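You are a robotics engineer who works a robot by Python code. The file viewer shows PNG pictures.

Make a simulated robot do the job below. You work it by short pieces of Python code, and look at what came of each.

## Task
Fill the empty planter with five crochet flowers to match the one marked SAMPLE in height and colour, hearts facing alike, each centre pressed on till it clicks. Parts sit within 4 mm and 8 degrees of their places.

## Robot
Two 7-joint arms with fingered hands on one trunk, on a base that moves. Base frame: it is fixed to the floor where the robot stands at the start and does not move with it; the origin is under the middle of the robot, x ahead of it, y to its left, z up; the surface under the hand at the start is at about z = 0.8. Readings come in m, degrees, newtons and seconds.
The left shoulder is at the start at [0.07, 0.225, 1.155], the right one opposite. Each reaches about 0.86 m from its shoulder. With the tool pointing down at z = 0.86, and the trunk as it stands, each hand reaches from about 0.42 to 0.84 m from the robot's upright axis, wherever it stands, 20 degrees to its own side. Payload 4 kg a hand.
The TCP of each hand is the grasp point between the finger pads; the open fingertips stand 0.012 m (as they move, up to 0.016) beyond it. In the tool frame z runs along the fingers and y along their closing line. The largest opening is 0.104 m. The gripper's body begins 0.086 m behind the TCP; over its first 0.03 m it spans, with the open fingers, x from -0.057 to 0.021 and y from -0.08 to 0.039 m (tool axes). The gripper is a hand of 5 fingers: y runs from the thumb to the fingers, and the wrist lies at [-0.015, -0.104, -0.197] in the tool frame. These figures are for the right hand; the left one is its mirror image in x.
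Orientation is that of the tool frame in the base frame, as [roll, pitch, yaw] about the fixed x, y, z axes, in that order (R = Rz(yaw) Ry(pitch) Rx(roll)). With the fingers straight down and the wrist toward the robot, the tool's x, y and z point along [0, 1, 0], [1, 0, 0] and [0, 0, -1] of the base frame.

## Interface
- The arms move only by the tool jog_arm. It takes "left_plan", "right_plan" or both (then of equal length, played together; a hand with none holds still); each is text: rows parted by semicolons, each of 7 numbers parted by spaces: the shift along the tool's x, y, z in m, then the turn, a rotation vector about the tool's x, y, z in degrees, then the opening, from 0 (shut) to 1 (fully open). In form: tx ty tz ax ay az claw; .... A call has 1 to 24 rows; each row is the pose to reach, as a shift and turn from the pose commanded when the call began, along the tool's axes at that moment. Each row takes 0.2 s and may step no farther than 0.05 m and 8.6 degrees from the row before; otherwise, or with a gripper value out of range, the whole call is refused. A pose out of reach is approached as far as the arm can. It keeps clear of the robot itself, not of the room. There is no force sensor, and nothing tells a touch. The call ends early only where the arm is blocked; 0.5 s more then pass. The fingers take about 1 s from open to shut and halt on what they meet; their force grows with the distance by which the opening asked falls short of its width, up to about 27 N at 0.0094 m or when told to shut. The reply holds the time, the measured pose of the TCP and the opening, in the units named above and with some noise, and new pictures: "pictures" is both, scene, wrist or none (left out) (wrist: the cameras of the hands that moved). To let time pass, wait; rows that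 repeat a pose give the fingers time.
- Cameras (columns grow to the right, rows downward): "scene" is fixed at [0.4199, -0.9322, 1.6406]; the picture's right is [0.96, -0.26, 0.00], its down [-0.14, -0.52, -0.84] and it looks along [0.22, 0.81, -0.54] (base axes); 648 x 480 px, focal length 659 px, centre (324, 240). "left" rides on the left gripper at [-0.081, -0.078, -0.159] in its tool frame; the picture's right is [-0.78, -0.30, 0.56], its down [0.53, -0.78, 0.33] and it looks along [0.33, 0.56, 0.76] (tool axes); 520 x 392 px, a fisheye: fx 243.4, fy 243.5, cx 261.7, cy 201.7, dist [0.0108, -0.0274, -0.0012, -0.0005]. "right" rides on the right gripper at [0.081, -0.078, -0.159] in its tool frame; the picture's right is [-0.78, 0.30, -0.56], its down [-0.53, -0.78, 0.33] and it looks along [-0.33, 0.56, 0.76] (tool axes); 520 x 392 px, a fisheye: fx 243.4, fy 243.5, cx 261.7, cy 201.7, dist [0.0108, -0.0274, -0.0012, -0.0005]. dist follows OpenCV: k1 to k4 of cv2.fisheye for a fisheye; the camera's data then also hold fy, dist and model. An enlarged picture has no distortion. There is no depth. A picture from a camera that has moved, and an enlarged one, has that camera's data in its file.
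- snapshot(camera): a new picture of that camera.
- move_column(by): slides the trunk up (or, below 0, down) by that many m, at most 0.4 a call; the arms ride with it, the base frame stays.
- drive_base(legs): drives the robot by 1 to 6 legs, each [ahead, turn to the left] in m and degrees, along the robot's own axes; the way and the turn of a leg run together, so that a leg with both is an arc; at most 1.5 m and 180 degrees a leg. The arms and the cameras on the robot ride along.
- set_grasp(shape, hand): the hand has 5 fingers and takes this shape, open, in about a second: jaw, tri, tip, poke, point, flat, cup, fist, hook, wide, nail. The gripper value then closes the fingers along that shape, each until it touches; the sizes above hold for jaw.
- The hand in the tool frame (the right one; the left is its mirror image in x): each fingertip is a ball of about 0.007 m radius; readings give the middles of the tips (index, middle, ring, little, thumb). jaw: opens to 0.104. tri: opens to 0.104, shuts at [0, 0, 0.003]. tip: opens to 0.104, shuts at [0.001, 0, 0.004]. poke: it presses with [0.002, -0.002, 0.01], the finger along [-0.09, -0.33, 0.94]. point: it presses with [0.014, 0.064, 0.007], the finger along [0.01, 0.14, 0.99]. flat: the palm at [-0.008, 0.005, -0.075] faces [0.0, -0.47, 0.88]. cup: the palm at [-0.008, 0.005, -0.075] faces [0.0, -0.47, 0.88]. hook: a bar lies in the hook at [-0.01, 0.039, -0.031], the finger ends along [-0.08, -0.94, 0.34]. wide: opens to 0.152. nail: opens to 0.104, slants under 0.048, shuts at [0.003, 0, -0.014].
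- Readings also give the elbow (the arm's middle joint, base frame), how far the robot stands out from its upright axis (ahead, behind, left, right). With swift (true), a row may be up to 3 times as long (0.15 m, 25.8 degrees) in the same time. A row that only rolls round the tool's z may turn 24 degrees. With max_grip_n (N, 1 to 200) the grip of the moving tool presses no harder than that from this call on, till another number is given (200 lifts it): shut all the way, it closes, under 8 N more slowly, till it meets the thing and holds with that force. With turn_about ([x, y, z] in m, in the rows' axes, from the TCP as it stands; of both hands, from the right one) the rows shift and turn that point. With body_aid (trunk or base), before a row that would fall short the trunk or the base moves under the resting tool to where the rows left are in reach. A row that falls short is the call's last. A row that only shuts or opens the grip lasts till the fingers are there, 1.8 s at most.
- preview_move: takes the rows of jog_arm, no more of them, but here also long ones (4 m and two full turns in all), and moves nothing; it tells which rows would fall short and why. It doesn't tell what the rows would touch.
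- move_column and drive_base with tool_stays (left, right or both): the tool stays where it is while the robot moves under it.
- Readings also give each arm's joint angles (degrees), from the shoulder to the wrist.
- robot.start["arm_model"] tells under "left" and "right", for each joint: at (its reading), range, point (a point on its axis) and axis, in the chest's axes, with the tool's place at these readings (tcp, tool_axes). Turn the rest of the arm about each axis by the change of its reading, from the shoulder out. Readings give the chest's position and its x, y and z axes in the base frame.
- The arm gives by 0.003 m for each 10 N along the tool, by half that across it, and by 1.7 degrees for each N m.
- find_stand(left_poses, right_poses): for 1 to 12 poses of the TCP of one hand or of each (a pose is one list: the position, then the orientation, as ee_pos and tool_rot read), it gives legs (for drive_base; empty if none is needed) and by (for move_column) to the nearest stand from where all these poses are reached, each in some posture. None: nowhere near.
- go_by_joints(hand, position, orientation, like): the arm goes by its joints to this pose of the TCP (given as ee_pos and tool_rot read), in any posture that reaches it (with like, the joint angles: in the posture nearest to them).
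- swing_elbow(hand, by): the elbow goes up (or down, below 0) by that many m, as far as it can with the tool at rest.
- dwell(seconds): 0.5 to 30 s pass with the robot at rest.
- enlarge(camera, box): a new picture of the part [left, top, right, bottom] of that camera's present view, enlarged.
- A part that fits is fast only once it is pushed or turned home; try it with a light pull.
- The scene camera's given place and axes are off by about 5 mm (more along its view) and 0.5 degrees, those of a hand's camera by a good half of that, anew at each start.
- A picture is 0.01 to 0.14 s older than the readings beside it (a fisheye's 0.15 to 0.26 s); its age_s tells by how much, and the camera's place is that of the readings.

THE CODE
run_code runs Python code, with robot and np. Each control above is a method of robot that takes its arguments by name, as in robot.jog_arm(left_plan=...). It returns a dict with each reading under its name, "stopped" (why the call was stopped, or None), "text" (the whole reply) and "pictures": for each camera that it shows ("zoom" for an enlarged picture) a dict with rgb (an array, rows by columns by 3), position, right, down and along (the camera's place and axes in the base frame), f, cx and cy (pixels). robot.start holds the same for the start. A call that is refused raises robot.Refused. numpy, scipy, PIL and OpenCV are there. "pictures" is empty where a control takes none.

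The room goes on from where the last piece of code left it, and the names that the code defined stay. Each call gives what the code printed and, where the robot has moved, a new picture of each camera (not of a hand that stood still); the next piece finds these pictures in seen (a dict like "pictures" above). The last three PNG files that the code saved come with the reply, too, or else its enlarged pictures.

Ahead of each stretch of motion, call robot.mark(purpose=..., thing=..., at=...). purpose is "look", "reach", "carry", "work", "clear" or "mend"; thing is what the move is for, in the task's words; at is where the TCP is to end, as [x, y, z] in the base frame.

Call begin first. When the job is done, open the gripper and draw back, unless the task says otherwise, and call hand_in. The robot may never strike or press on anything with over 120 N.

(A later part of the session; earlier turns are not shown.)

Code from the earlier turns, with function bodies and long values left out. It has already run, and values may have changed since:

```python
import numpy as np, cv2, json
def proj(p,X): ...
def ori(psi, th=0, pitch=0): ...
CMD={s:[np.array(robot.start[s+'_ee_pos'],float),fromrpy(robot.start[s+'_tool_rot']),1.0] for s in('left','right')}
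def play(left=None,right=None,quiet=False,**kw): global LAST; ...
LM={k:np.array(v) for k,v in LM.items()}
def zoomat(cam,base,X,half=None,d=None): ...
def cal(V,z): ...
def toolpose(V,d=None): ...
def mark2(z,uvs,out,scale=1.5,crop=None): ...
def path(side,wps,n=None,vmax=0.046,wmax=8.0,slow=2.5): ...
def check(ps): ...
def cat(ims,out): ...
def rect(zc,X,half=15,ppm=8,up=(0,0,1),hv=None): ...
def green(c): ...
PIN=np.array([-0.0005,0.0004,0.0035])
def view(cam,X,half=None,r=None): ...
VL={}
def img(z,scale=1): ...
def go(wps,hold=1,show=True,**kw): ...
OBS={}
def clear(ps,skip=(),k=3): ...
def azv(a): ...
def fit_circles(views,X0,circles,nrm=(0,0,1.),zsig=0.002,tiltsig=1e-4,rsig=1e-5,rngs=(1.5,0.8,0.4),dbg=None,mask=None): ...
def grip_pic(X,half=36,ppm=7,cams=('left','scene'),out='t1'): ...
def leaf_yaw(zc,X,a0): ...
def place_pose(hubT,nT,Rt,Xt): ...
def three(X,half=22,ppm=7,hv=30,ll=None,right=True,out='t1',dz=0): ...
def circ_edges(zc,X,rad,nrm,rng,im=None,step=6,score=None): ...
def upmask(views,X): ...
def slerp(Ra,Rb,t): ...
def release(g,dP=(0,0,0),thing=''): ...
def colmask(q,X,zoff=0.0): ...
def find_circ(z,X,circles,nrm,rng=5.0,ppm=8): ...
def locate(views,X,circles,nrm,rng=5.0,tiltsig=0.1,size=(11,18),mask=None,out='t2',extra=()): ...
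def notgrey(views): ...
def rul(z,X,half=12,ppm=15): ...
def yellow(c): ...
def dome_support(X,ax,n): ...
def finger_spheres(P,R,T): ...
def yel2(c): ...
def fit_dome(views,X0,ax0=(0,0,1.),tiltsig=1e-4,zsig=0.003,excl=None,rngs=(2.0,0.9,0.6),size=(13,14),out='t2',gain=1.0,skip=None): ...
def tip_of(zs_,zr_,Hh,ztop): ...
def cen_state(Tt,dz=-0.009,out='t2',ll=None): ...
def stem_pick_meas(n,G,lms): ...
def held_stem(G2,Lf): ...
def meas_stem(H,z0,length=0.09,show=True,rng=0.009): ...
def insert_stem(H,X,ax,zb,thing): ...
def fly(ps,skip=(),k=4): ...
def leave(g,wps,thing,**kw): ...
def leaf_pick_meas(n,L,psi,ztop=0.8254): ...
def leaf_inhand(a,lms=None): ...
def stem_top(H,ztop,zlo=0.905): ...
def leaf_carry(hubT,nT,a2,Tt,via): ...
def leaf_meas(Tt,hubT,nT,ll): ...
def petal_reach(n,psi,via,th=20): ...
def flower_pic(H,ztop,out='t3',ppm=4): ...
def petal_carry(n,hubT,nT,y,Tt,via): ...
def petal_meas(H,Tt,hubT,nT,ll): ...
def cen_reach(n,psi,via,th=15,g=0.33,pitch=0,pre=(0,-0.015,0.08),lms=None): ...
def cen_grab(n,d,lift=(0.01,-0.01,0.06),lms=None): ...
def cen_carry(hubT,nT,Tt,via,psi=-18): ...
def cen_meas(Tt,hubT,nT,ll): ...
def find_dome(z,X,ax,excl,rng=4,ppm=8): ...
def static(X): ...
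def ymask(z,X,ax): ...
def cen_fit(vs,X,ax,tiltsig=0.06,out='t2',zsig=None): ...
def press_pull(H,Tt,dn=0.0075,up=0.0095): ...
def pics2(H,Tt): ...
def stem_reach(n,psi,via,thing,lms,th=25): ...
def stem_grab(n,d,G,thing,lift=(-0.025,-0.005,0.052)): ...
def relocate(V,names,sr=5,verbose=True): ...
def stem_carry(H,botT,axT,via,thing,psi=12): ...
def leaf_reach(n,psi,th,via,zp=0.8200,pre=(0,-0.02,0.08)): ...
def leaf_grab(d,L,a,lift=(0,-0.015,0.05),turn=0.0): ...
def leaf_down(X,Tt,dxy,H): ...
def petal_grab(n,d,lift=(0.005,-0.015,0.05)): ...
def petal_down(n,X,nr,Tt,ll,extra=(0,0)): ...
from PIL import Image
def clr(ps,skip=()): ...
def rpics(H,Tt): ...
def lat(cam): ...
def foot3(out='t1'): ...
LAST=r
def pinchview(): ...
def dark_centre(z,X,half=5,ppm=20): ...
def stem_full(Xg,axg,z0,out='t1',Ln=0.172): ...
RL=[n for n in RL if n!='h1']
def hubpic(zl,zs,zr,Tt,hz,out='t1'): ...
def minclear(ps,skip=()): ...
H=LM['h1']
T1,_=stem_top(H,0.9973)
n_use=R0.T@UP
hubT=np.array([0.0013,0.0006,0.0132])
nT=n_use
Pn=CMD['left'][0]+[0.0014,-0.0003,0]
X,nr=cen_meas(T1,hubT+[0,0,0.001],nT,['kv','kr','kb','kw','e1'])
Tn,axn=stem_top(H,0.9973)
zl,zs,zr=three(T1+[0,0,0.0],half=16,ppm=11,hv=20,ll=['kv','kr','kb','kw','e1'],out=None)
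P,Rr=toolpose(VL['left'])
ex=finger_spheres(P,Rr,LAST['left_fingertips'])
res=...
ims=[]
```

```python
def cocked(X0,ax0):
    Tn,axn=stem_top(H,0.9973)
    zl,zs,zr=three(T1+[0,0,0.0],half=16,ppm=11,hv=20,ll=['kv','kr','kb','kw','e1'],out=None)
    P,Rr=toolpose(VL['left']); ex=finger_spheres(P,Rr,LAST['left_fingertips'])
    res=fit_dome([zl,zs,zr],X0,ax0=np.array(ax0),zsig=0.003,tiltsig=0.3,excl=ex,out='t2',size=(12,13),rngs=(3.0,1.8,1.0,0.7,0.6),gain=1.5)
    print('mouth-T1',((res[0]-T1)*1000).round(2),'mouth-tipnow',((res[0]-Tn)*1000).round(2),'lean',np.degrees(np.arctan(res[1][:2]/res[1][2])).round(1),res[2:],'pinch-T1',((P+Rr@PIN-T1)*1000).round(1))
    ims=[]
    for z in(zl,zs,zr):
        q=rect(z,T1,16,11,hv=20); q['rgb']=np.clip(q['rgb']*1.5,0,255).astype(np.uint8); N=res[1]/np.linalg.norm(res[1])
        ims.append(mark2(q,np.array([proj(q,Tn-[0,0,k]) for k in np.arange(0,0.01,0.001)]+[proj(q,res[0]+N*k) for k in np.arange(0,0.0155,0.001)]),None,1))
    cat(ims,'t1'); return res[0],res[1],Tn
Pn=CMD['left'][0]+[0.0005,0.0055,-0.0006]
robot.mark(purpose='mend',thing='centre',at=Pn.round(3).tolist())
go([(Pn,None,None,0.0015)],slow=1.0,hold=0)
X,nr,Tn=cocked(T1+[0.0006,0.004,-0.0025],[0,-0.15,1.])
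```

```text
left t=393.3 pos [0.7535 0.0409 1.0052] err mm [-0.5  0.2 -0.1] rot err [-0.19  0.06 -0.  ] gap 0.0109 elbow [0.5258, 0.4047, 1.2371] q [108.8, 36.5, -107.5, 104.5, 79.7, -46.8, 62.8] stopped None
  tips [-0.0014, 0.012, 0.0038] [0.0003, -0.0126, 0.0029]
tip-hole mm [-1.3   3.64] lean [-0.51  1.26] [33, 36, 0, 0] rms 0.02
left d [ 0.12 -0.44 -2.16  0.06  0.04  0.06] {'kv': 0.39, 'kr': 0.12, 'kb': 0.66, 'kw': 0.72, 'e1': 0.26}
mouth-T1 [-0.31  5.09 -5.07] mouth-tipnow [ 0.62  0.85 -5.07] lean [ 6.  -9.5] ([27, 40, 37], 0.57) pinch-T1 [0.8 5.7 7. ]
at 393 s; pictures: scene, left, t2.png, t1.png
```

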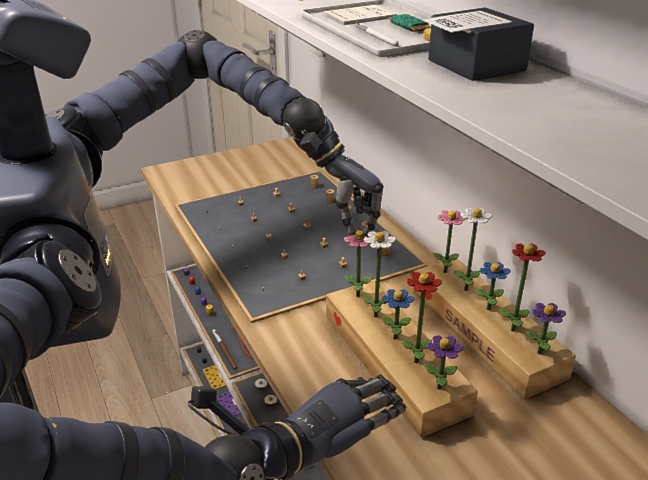

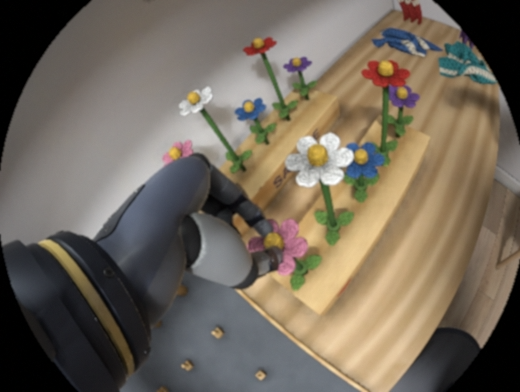

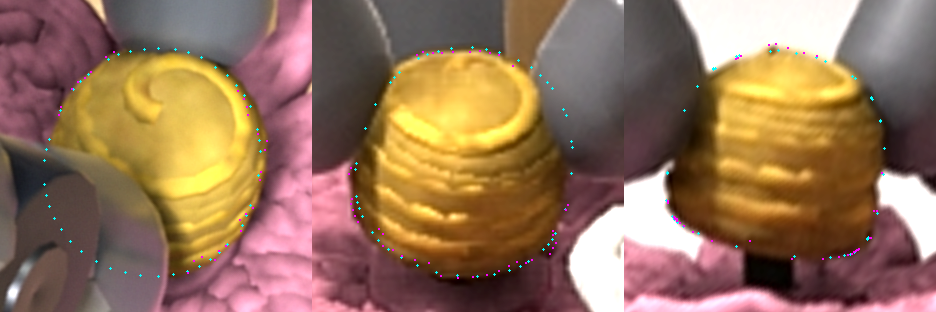

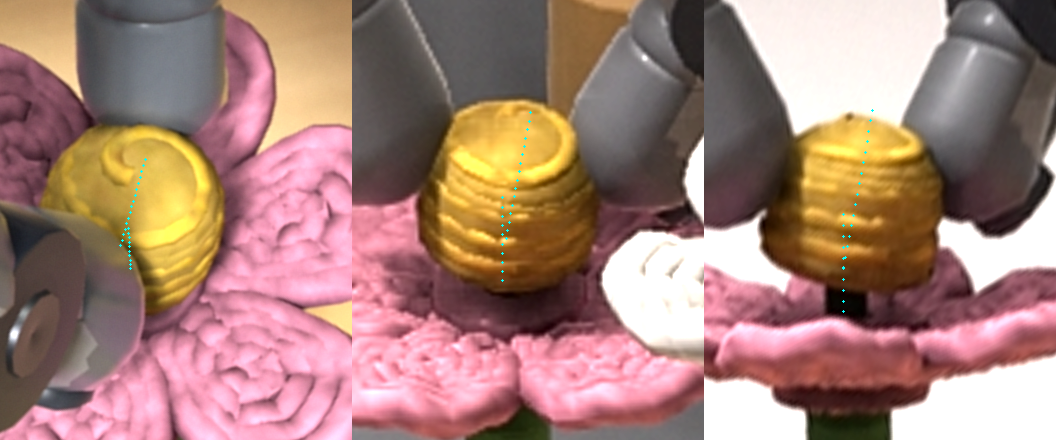

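```python
P0=CMD['left'][0].copy(); Pn=P0+[-0.0007,-0.0036,-0.0028]
robot.mark(purpose='carry',thing='centre',at=Pn.round(3).tolist())
go([(P0+[-0.0005,-0.0003,-0.0018],None,None,0.0015),(Pn,None,None,0.002)],slow=1.0,hold=0)
X,nr,Tn=cocked(T1+[0,0.001,-0.0075],[0,-0.05,1.])
```

```text
left t=394.5 pos [0.7543 0.0369 1.0034] err mm [ 1.  -0.2  0.9] rot err [-0.19  0.06 -0.  ] gap 0.011 elbow [0.5292, 0.4035, 1.2371] q [108.4, 35.9, -107.5, 104.5, 79.0, -46.7, 63.6] stopped None
  tips [-0.0002, 0.0109, 0.0038] [0.0002, -0.0136, 0.0031]
tip-hole mm [-1.74 -0.21] lean [-0.65 -0.07] [32, 36, 0, 0] rms 0.02
left d [-0.1  -0.29 -2.15  0.05  0.01  0.02] {'kv': 0.3, 'kr': 0.1, 'kb': 0.62, 'kw': 0.58, 'e1': 0.26}
mouth-T1 [-0.78  1.46 -7.7 ] mouth-tipnow [ 0.59  1.06 -7.7 ] lean [ 5.5 -3.6] ([28, 41, 39], 0.56) pinch-T1 [0.6 2.4 4.4]
at 395 s; pictures: scene, left, t2.png, t1.png
```

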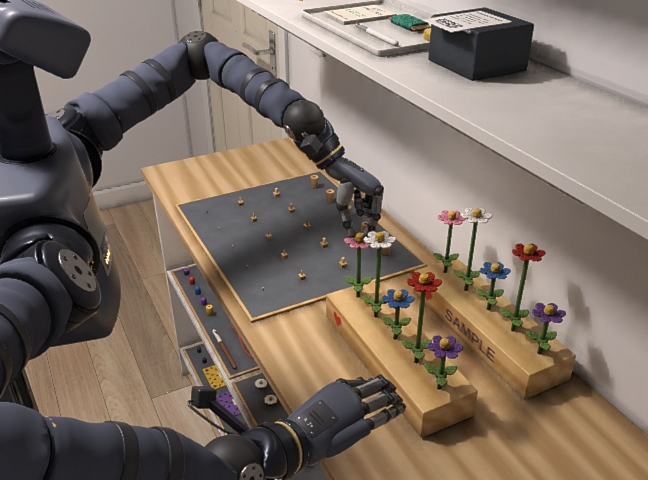

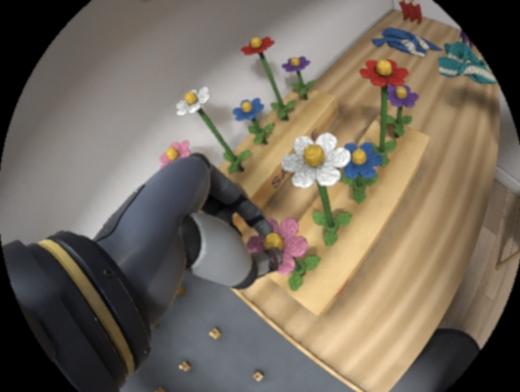

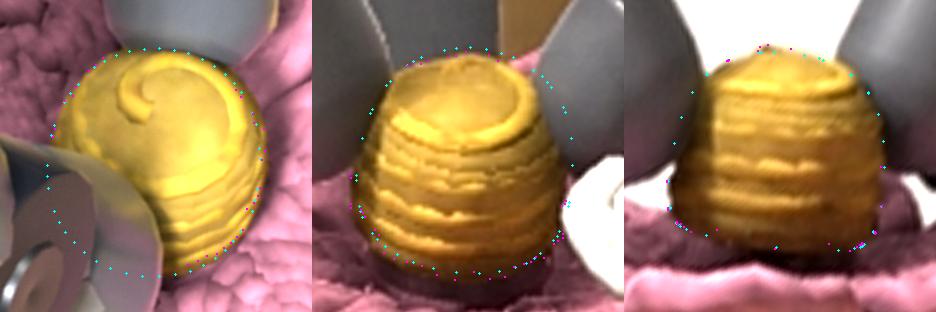

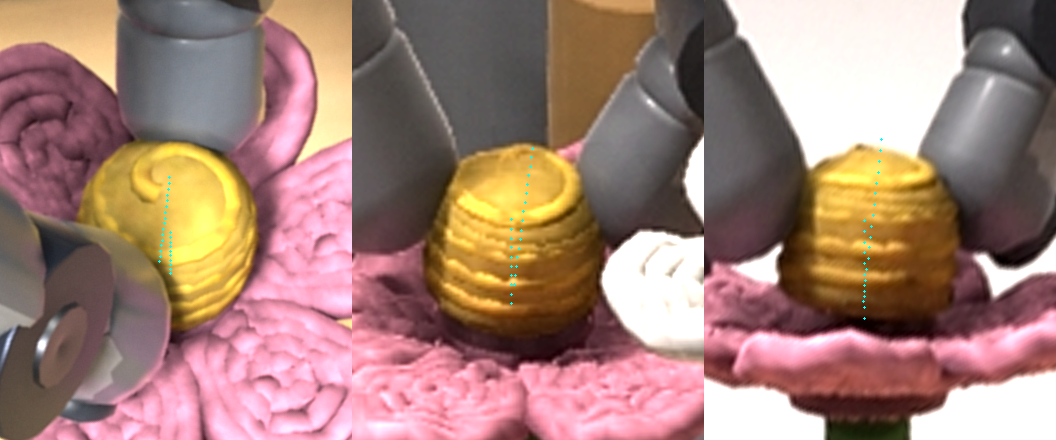

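```python
P0=CMD['left'][0].copy(); Pp=P0+[0.0003,-0.0008,-0.0085]
robot.mark(purpose='work',thing='centre',at=Pp.round(3).tolist())
go([(Pp,None,None,0.0024)],slow=1.4,max_grip_n=10)
A=rpics(H,T1); cat(A,'t1')
```

```text
left t=396.2 pos [0.7535 0.0368 1.0002] err mm [-0.1  0.5  6.2] rot err [-0.54 -0.03 -0.15] gap 0.01 elbow [0.5281, 0.4043, 1.2355] q [107.8, 35.9, -107.6, 104.5, 77.9, -46.2, 64.1] stopped None
  tips [-0.0002, 0.0109, 0.0038] [-0.0011, -0.0125, 0.0031]
at 396 s; pictures: scene, left, t1.png
```

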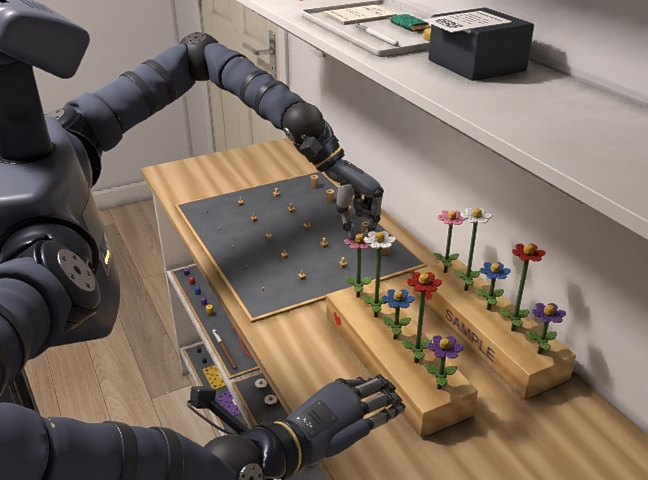

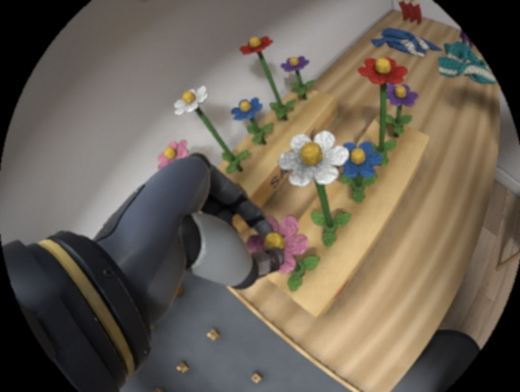

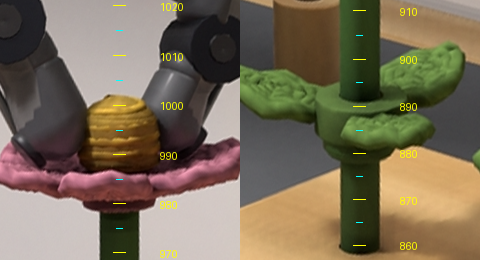

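```python
robot.mark(purpose='work',thing='centre',at=(Pp+[0,0,0.0115]).round(3).tolist())
go([(Pp+[0,0,0.0115],None,None,0.004)],slow=1.4,max_grip_n=5)
B=rpics(H,T1); cat([A[0],B[0],A[1],B[1]],'t1')
```

```text
left t=397.7 pos [0.7538 0.0361 1.0081] err mm [ 0.2 -0.2  2.6] rot err [-0.26  0.18 -0.03] gap 0.0095 elbow [0.5279, 0.4036, 1.2397] q [108.4, 35.9, -107.0, 104.4, 79.2, -47.2, 63.4] stopped None
  tips [-0.0002, 0.0109, 0.0038] [0.0004, -0.0148, 0.0028]
at 398 s; pictures: scene, left, t1.png
```

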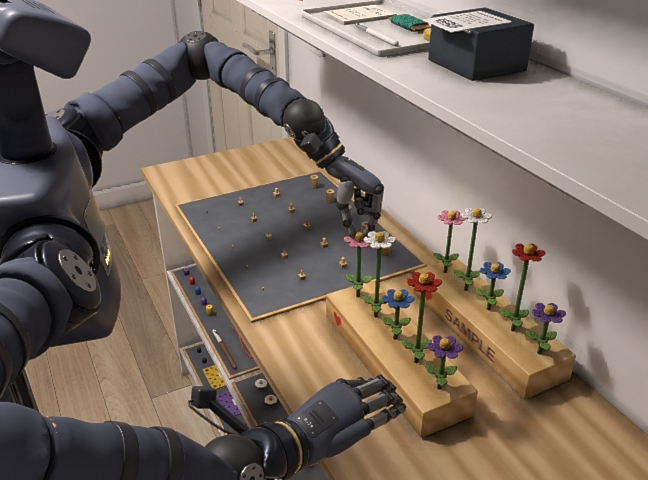

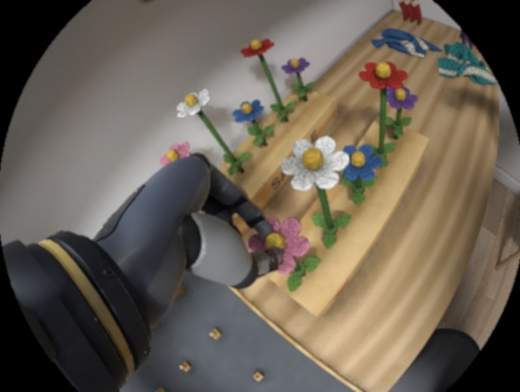

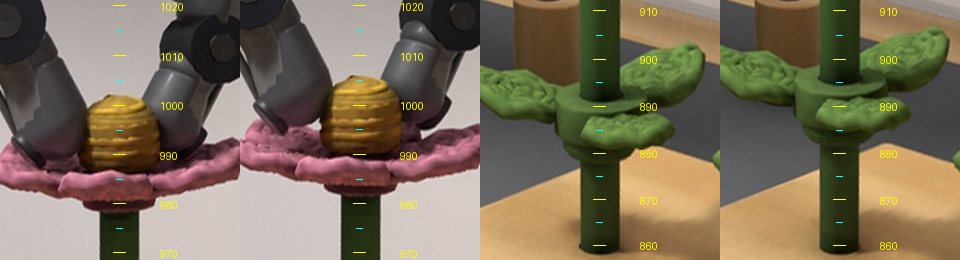

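```python
P0=CMD['left'][0].copy(); robot.mark(purpose='work',thing='centre',at=(P0-[0,0,0.005]).round(3).tolist())
go([(P0-[0,0,0.005],None,None,0.004)],slow=1.2,hold=0)
OBS['f1c']=(H[0],H[1],0.0085,0.98,1.003)
P0,R0,_=CMD['left']; P0=P0.copy()
wp=[(P0+[0,0,0.012],R0,0.25,0.012),(P0+[-0.012,0.03,0.032],R0,0.35,0.022),(np.array([0.62,0.2,1.04]),slerp(R0,ori(0,15),0.8),1.0)]
g0=CMD['left'][2]; CMD['left'][2]=0.21; ps=path('left',wp,slow=2.0); CMD['left'][2]=g0
check(ps); clear(ps[2:],k=4)
robot.mark(purpose='clear',thing='centre',at=wp[-1][0].round(3).tolist()); play(left=[(P0.copy(),R0,0.21)]+ps)
flower_pic(H,0.9973,'t1')
```

```text
left t=398.6 pos [0.7538 0.0363 1.0027] err mm [0.2 0.  2.2] rot err [-0.35  0.22 -0.03] gap 0.0099 elbow [0.5288, 0.4031, 1.2381] q [107.9, 35.8, -107.1, 104.4, 78.5, -46.9, 63.7] stopped None
  tips [-0.0002, 0.0109, 0.0038] [0.0004, -0.0148, 0.0028]
10 every row is in reach
clearance mm [('f1c', np.float64(15.2), 0), ('f1s', np.float64(21.8), 0), ('f1', np.float64(23.2), 0), ('f2', np.float64(37.1), 0)]
left t=401.8 pos [0.6197 0.2004 1.0414] err mm [-0.3  0.4  1.4] rot err [-0.19  0.21 -0.05] gap 0.0979 elbow [0.3599, 0.5357, 1.2071] q [121.4, 74.2, -107.5, 137.1, 78.3, -62.9, 69.5] stopped None
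at 402 s; pictures: scene, left, t1.png
```

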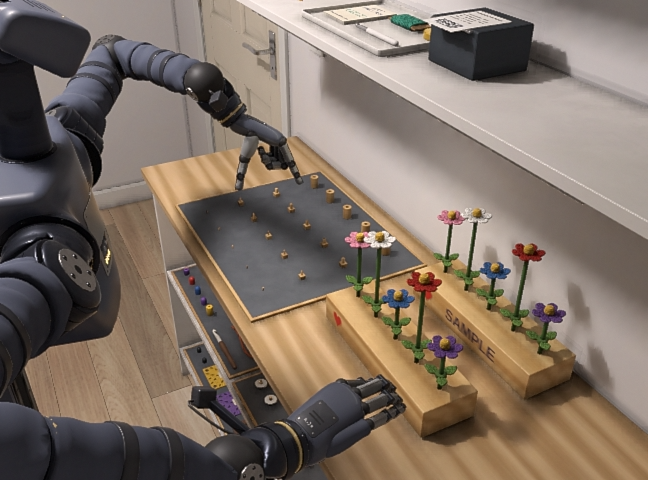

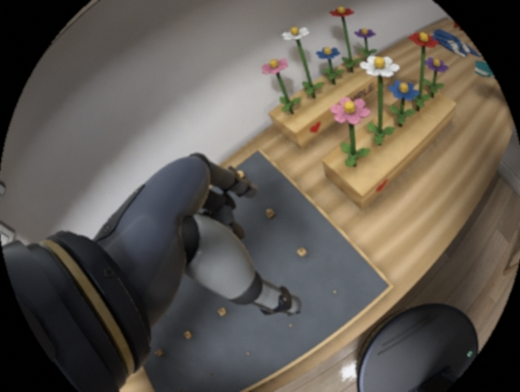

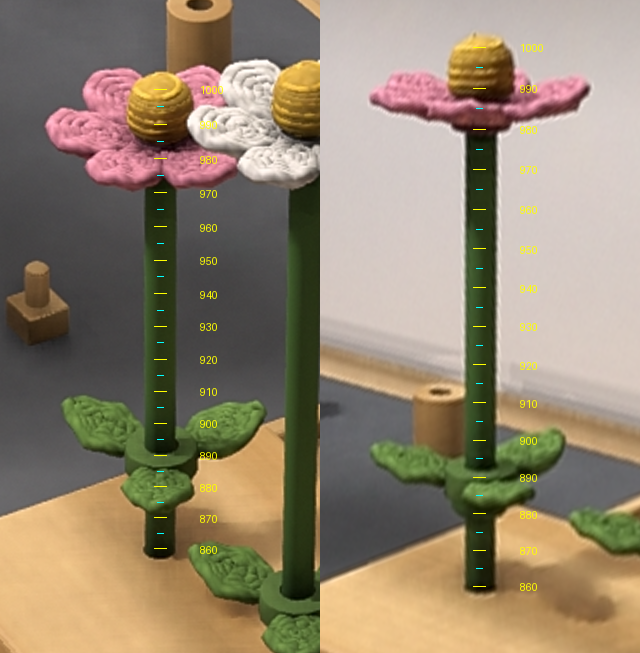

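```python
pairs=[('h1','kp',0.9973),('h2','kw',1.0375),('h3','kb',0.9572),('h4','kr',1.0375),('h5','kv',0.9572)]
view('right',LM['h3']+[0,0,0.1],30); V=VL['right']; relocate(V,RL)
rows_=[[],[]]
for h,k,zt in pairs:
    o=[]
    for j,Xb in enumerate((LM[h],LM[k])):
        C=np.r_[Xb[:2],zt-0.010]; zs=view('scene',C); zr=cal(V,zoomat('right',V['base'],C,30))
        res=fit_dome([zs,zr],C,zsig=0.005,out=None,rngs=(2.5,1.2,0.7)); o.append(res[0])
        rows_[j].append(img(rect(zr,C,34,3.6,hv=26)))
    print(h,k,'centre base z: mine %.1f sample %.1f mm'%(o[0][2]*1000,o[1][2]*1000),' lean offset mm',((o[0]-LM[h])[:2]*1000).round(1))
Image.fromarray(np.vstack([np.hstack([np.array(i.convert('RGB')) for i in r_]) for r_ in rows_])).save('t1.png')
Image.fromarray(robot.enlarge(camera='scene',box=[310,190,590,450])['pictures']['zoom']['rgb']).resize((900,836)).save('t2.png')
Image.fromarray(robot.enlarge(camera='left',box=[250,0,480,215])['pictures']['zoom']['rgb']).resize((860,804)).save('t3.png')
```

```text
right d [ 0.   -0.13 -0.71  0.05 -0.03 -0.01] {'e1': 0.01, 'e2': 0.57, 'kp': 0.12, 'kw': 0.05, 'kr': 0.03, 'kv': 0.07}
h1 kp centre base z: mine 988.7 sample 988.4 mm  lean offset mm [0.5 0.4]
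h2 kw centre base z: mine 1028.8 sample 1028.4 mm  lean offset mm [-0.2 -0. ]
h3 kb centre base z: mine 948.9 sample 948.6 mm  lean offset mm [ 0.3 -0.6]
h4 kr centre base z: mine 1028.7 sample 1028.5 mm  lean offset mm [ 0.3 -0.3]
h5 kv centre base z: mine 948.9 sample 948.7 mm  lean offset mm [ 0.4 -0.3]
at 402 s; pictures: t1.png, t2.png, t3.png
```

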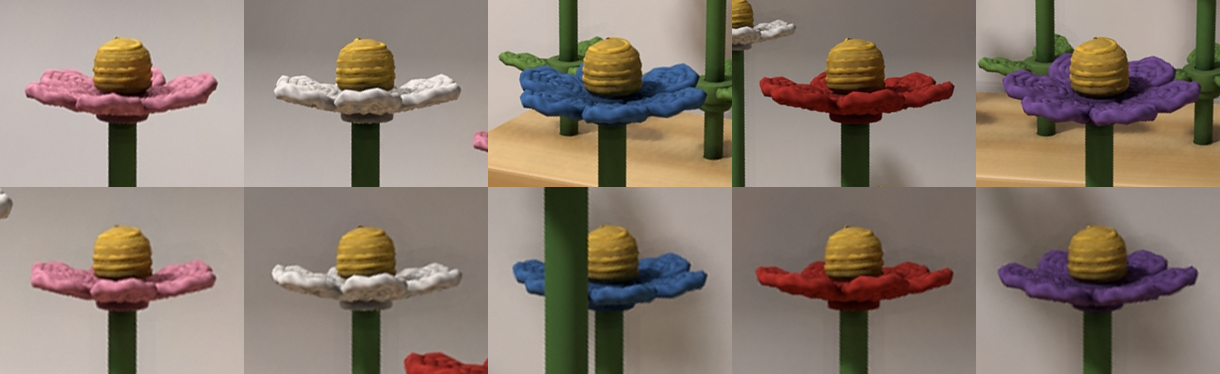

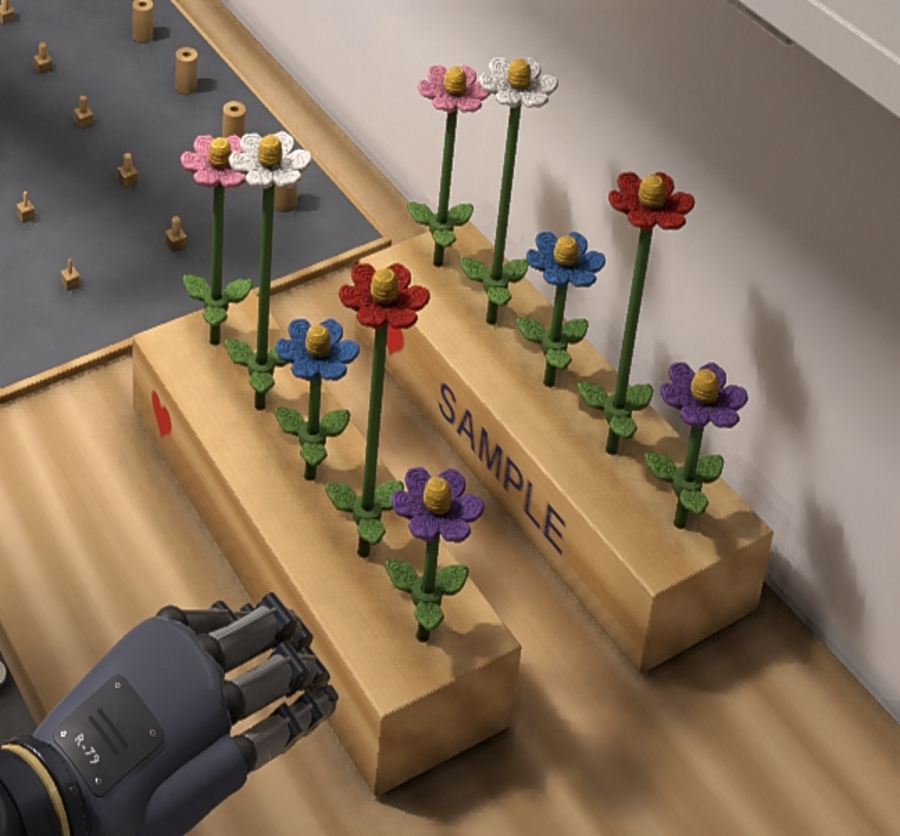

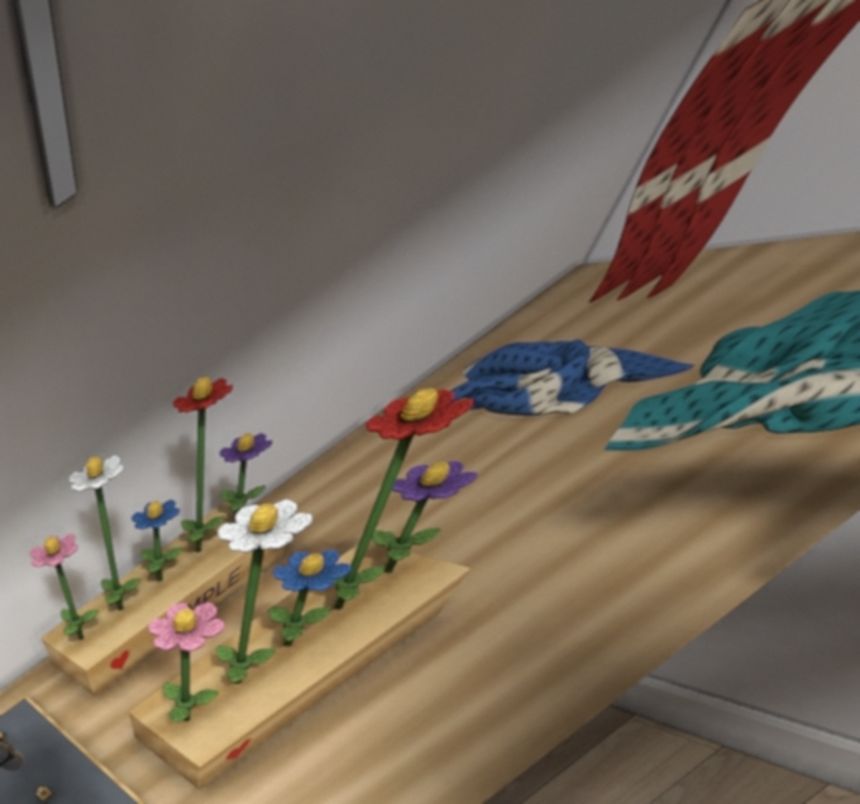

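Request:
hand_in()

```text
Handed in.
```

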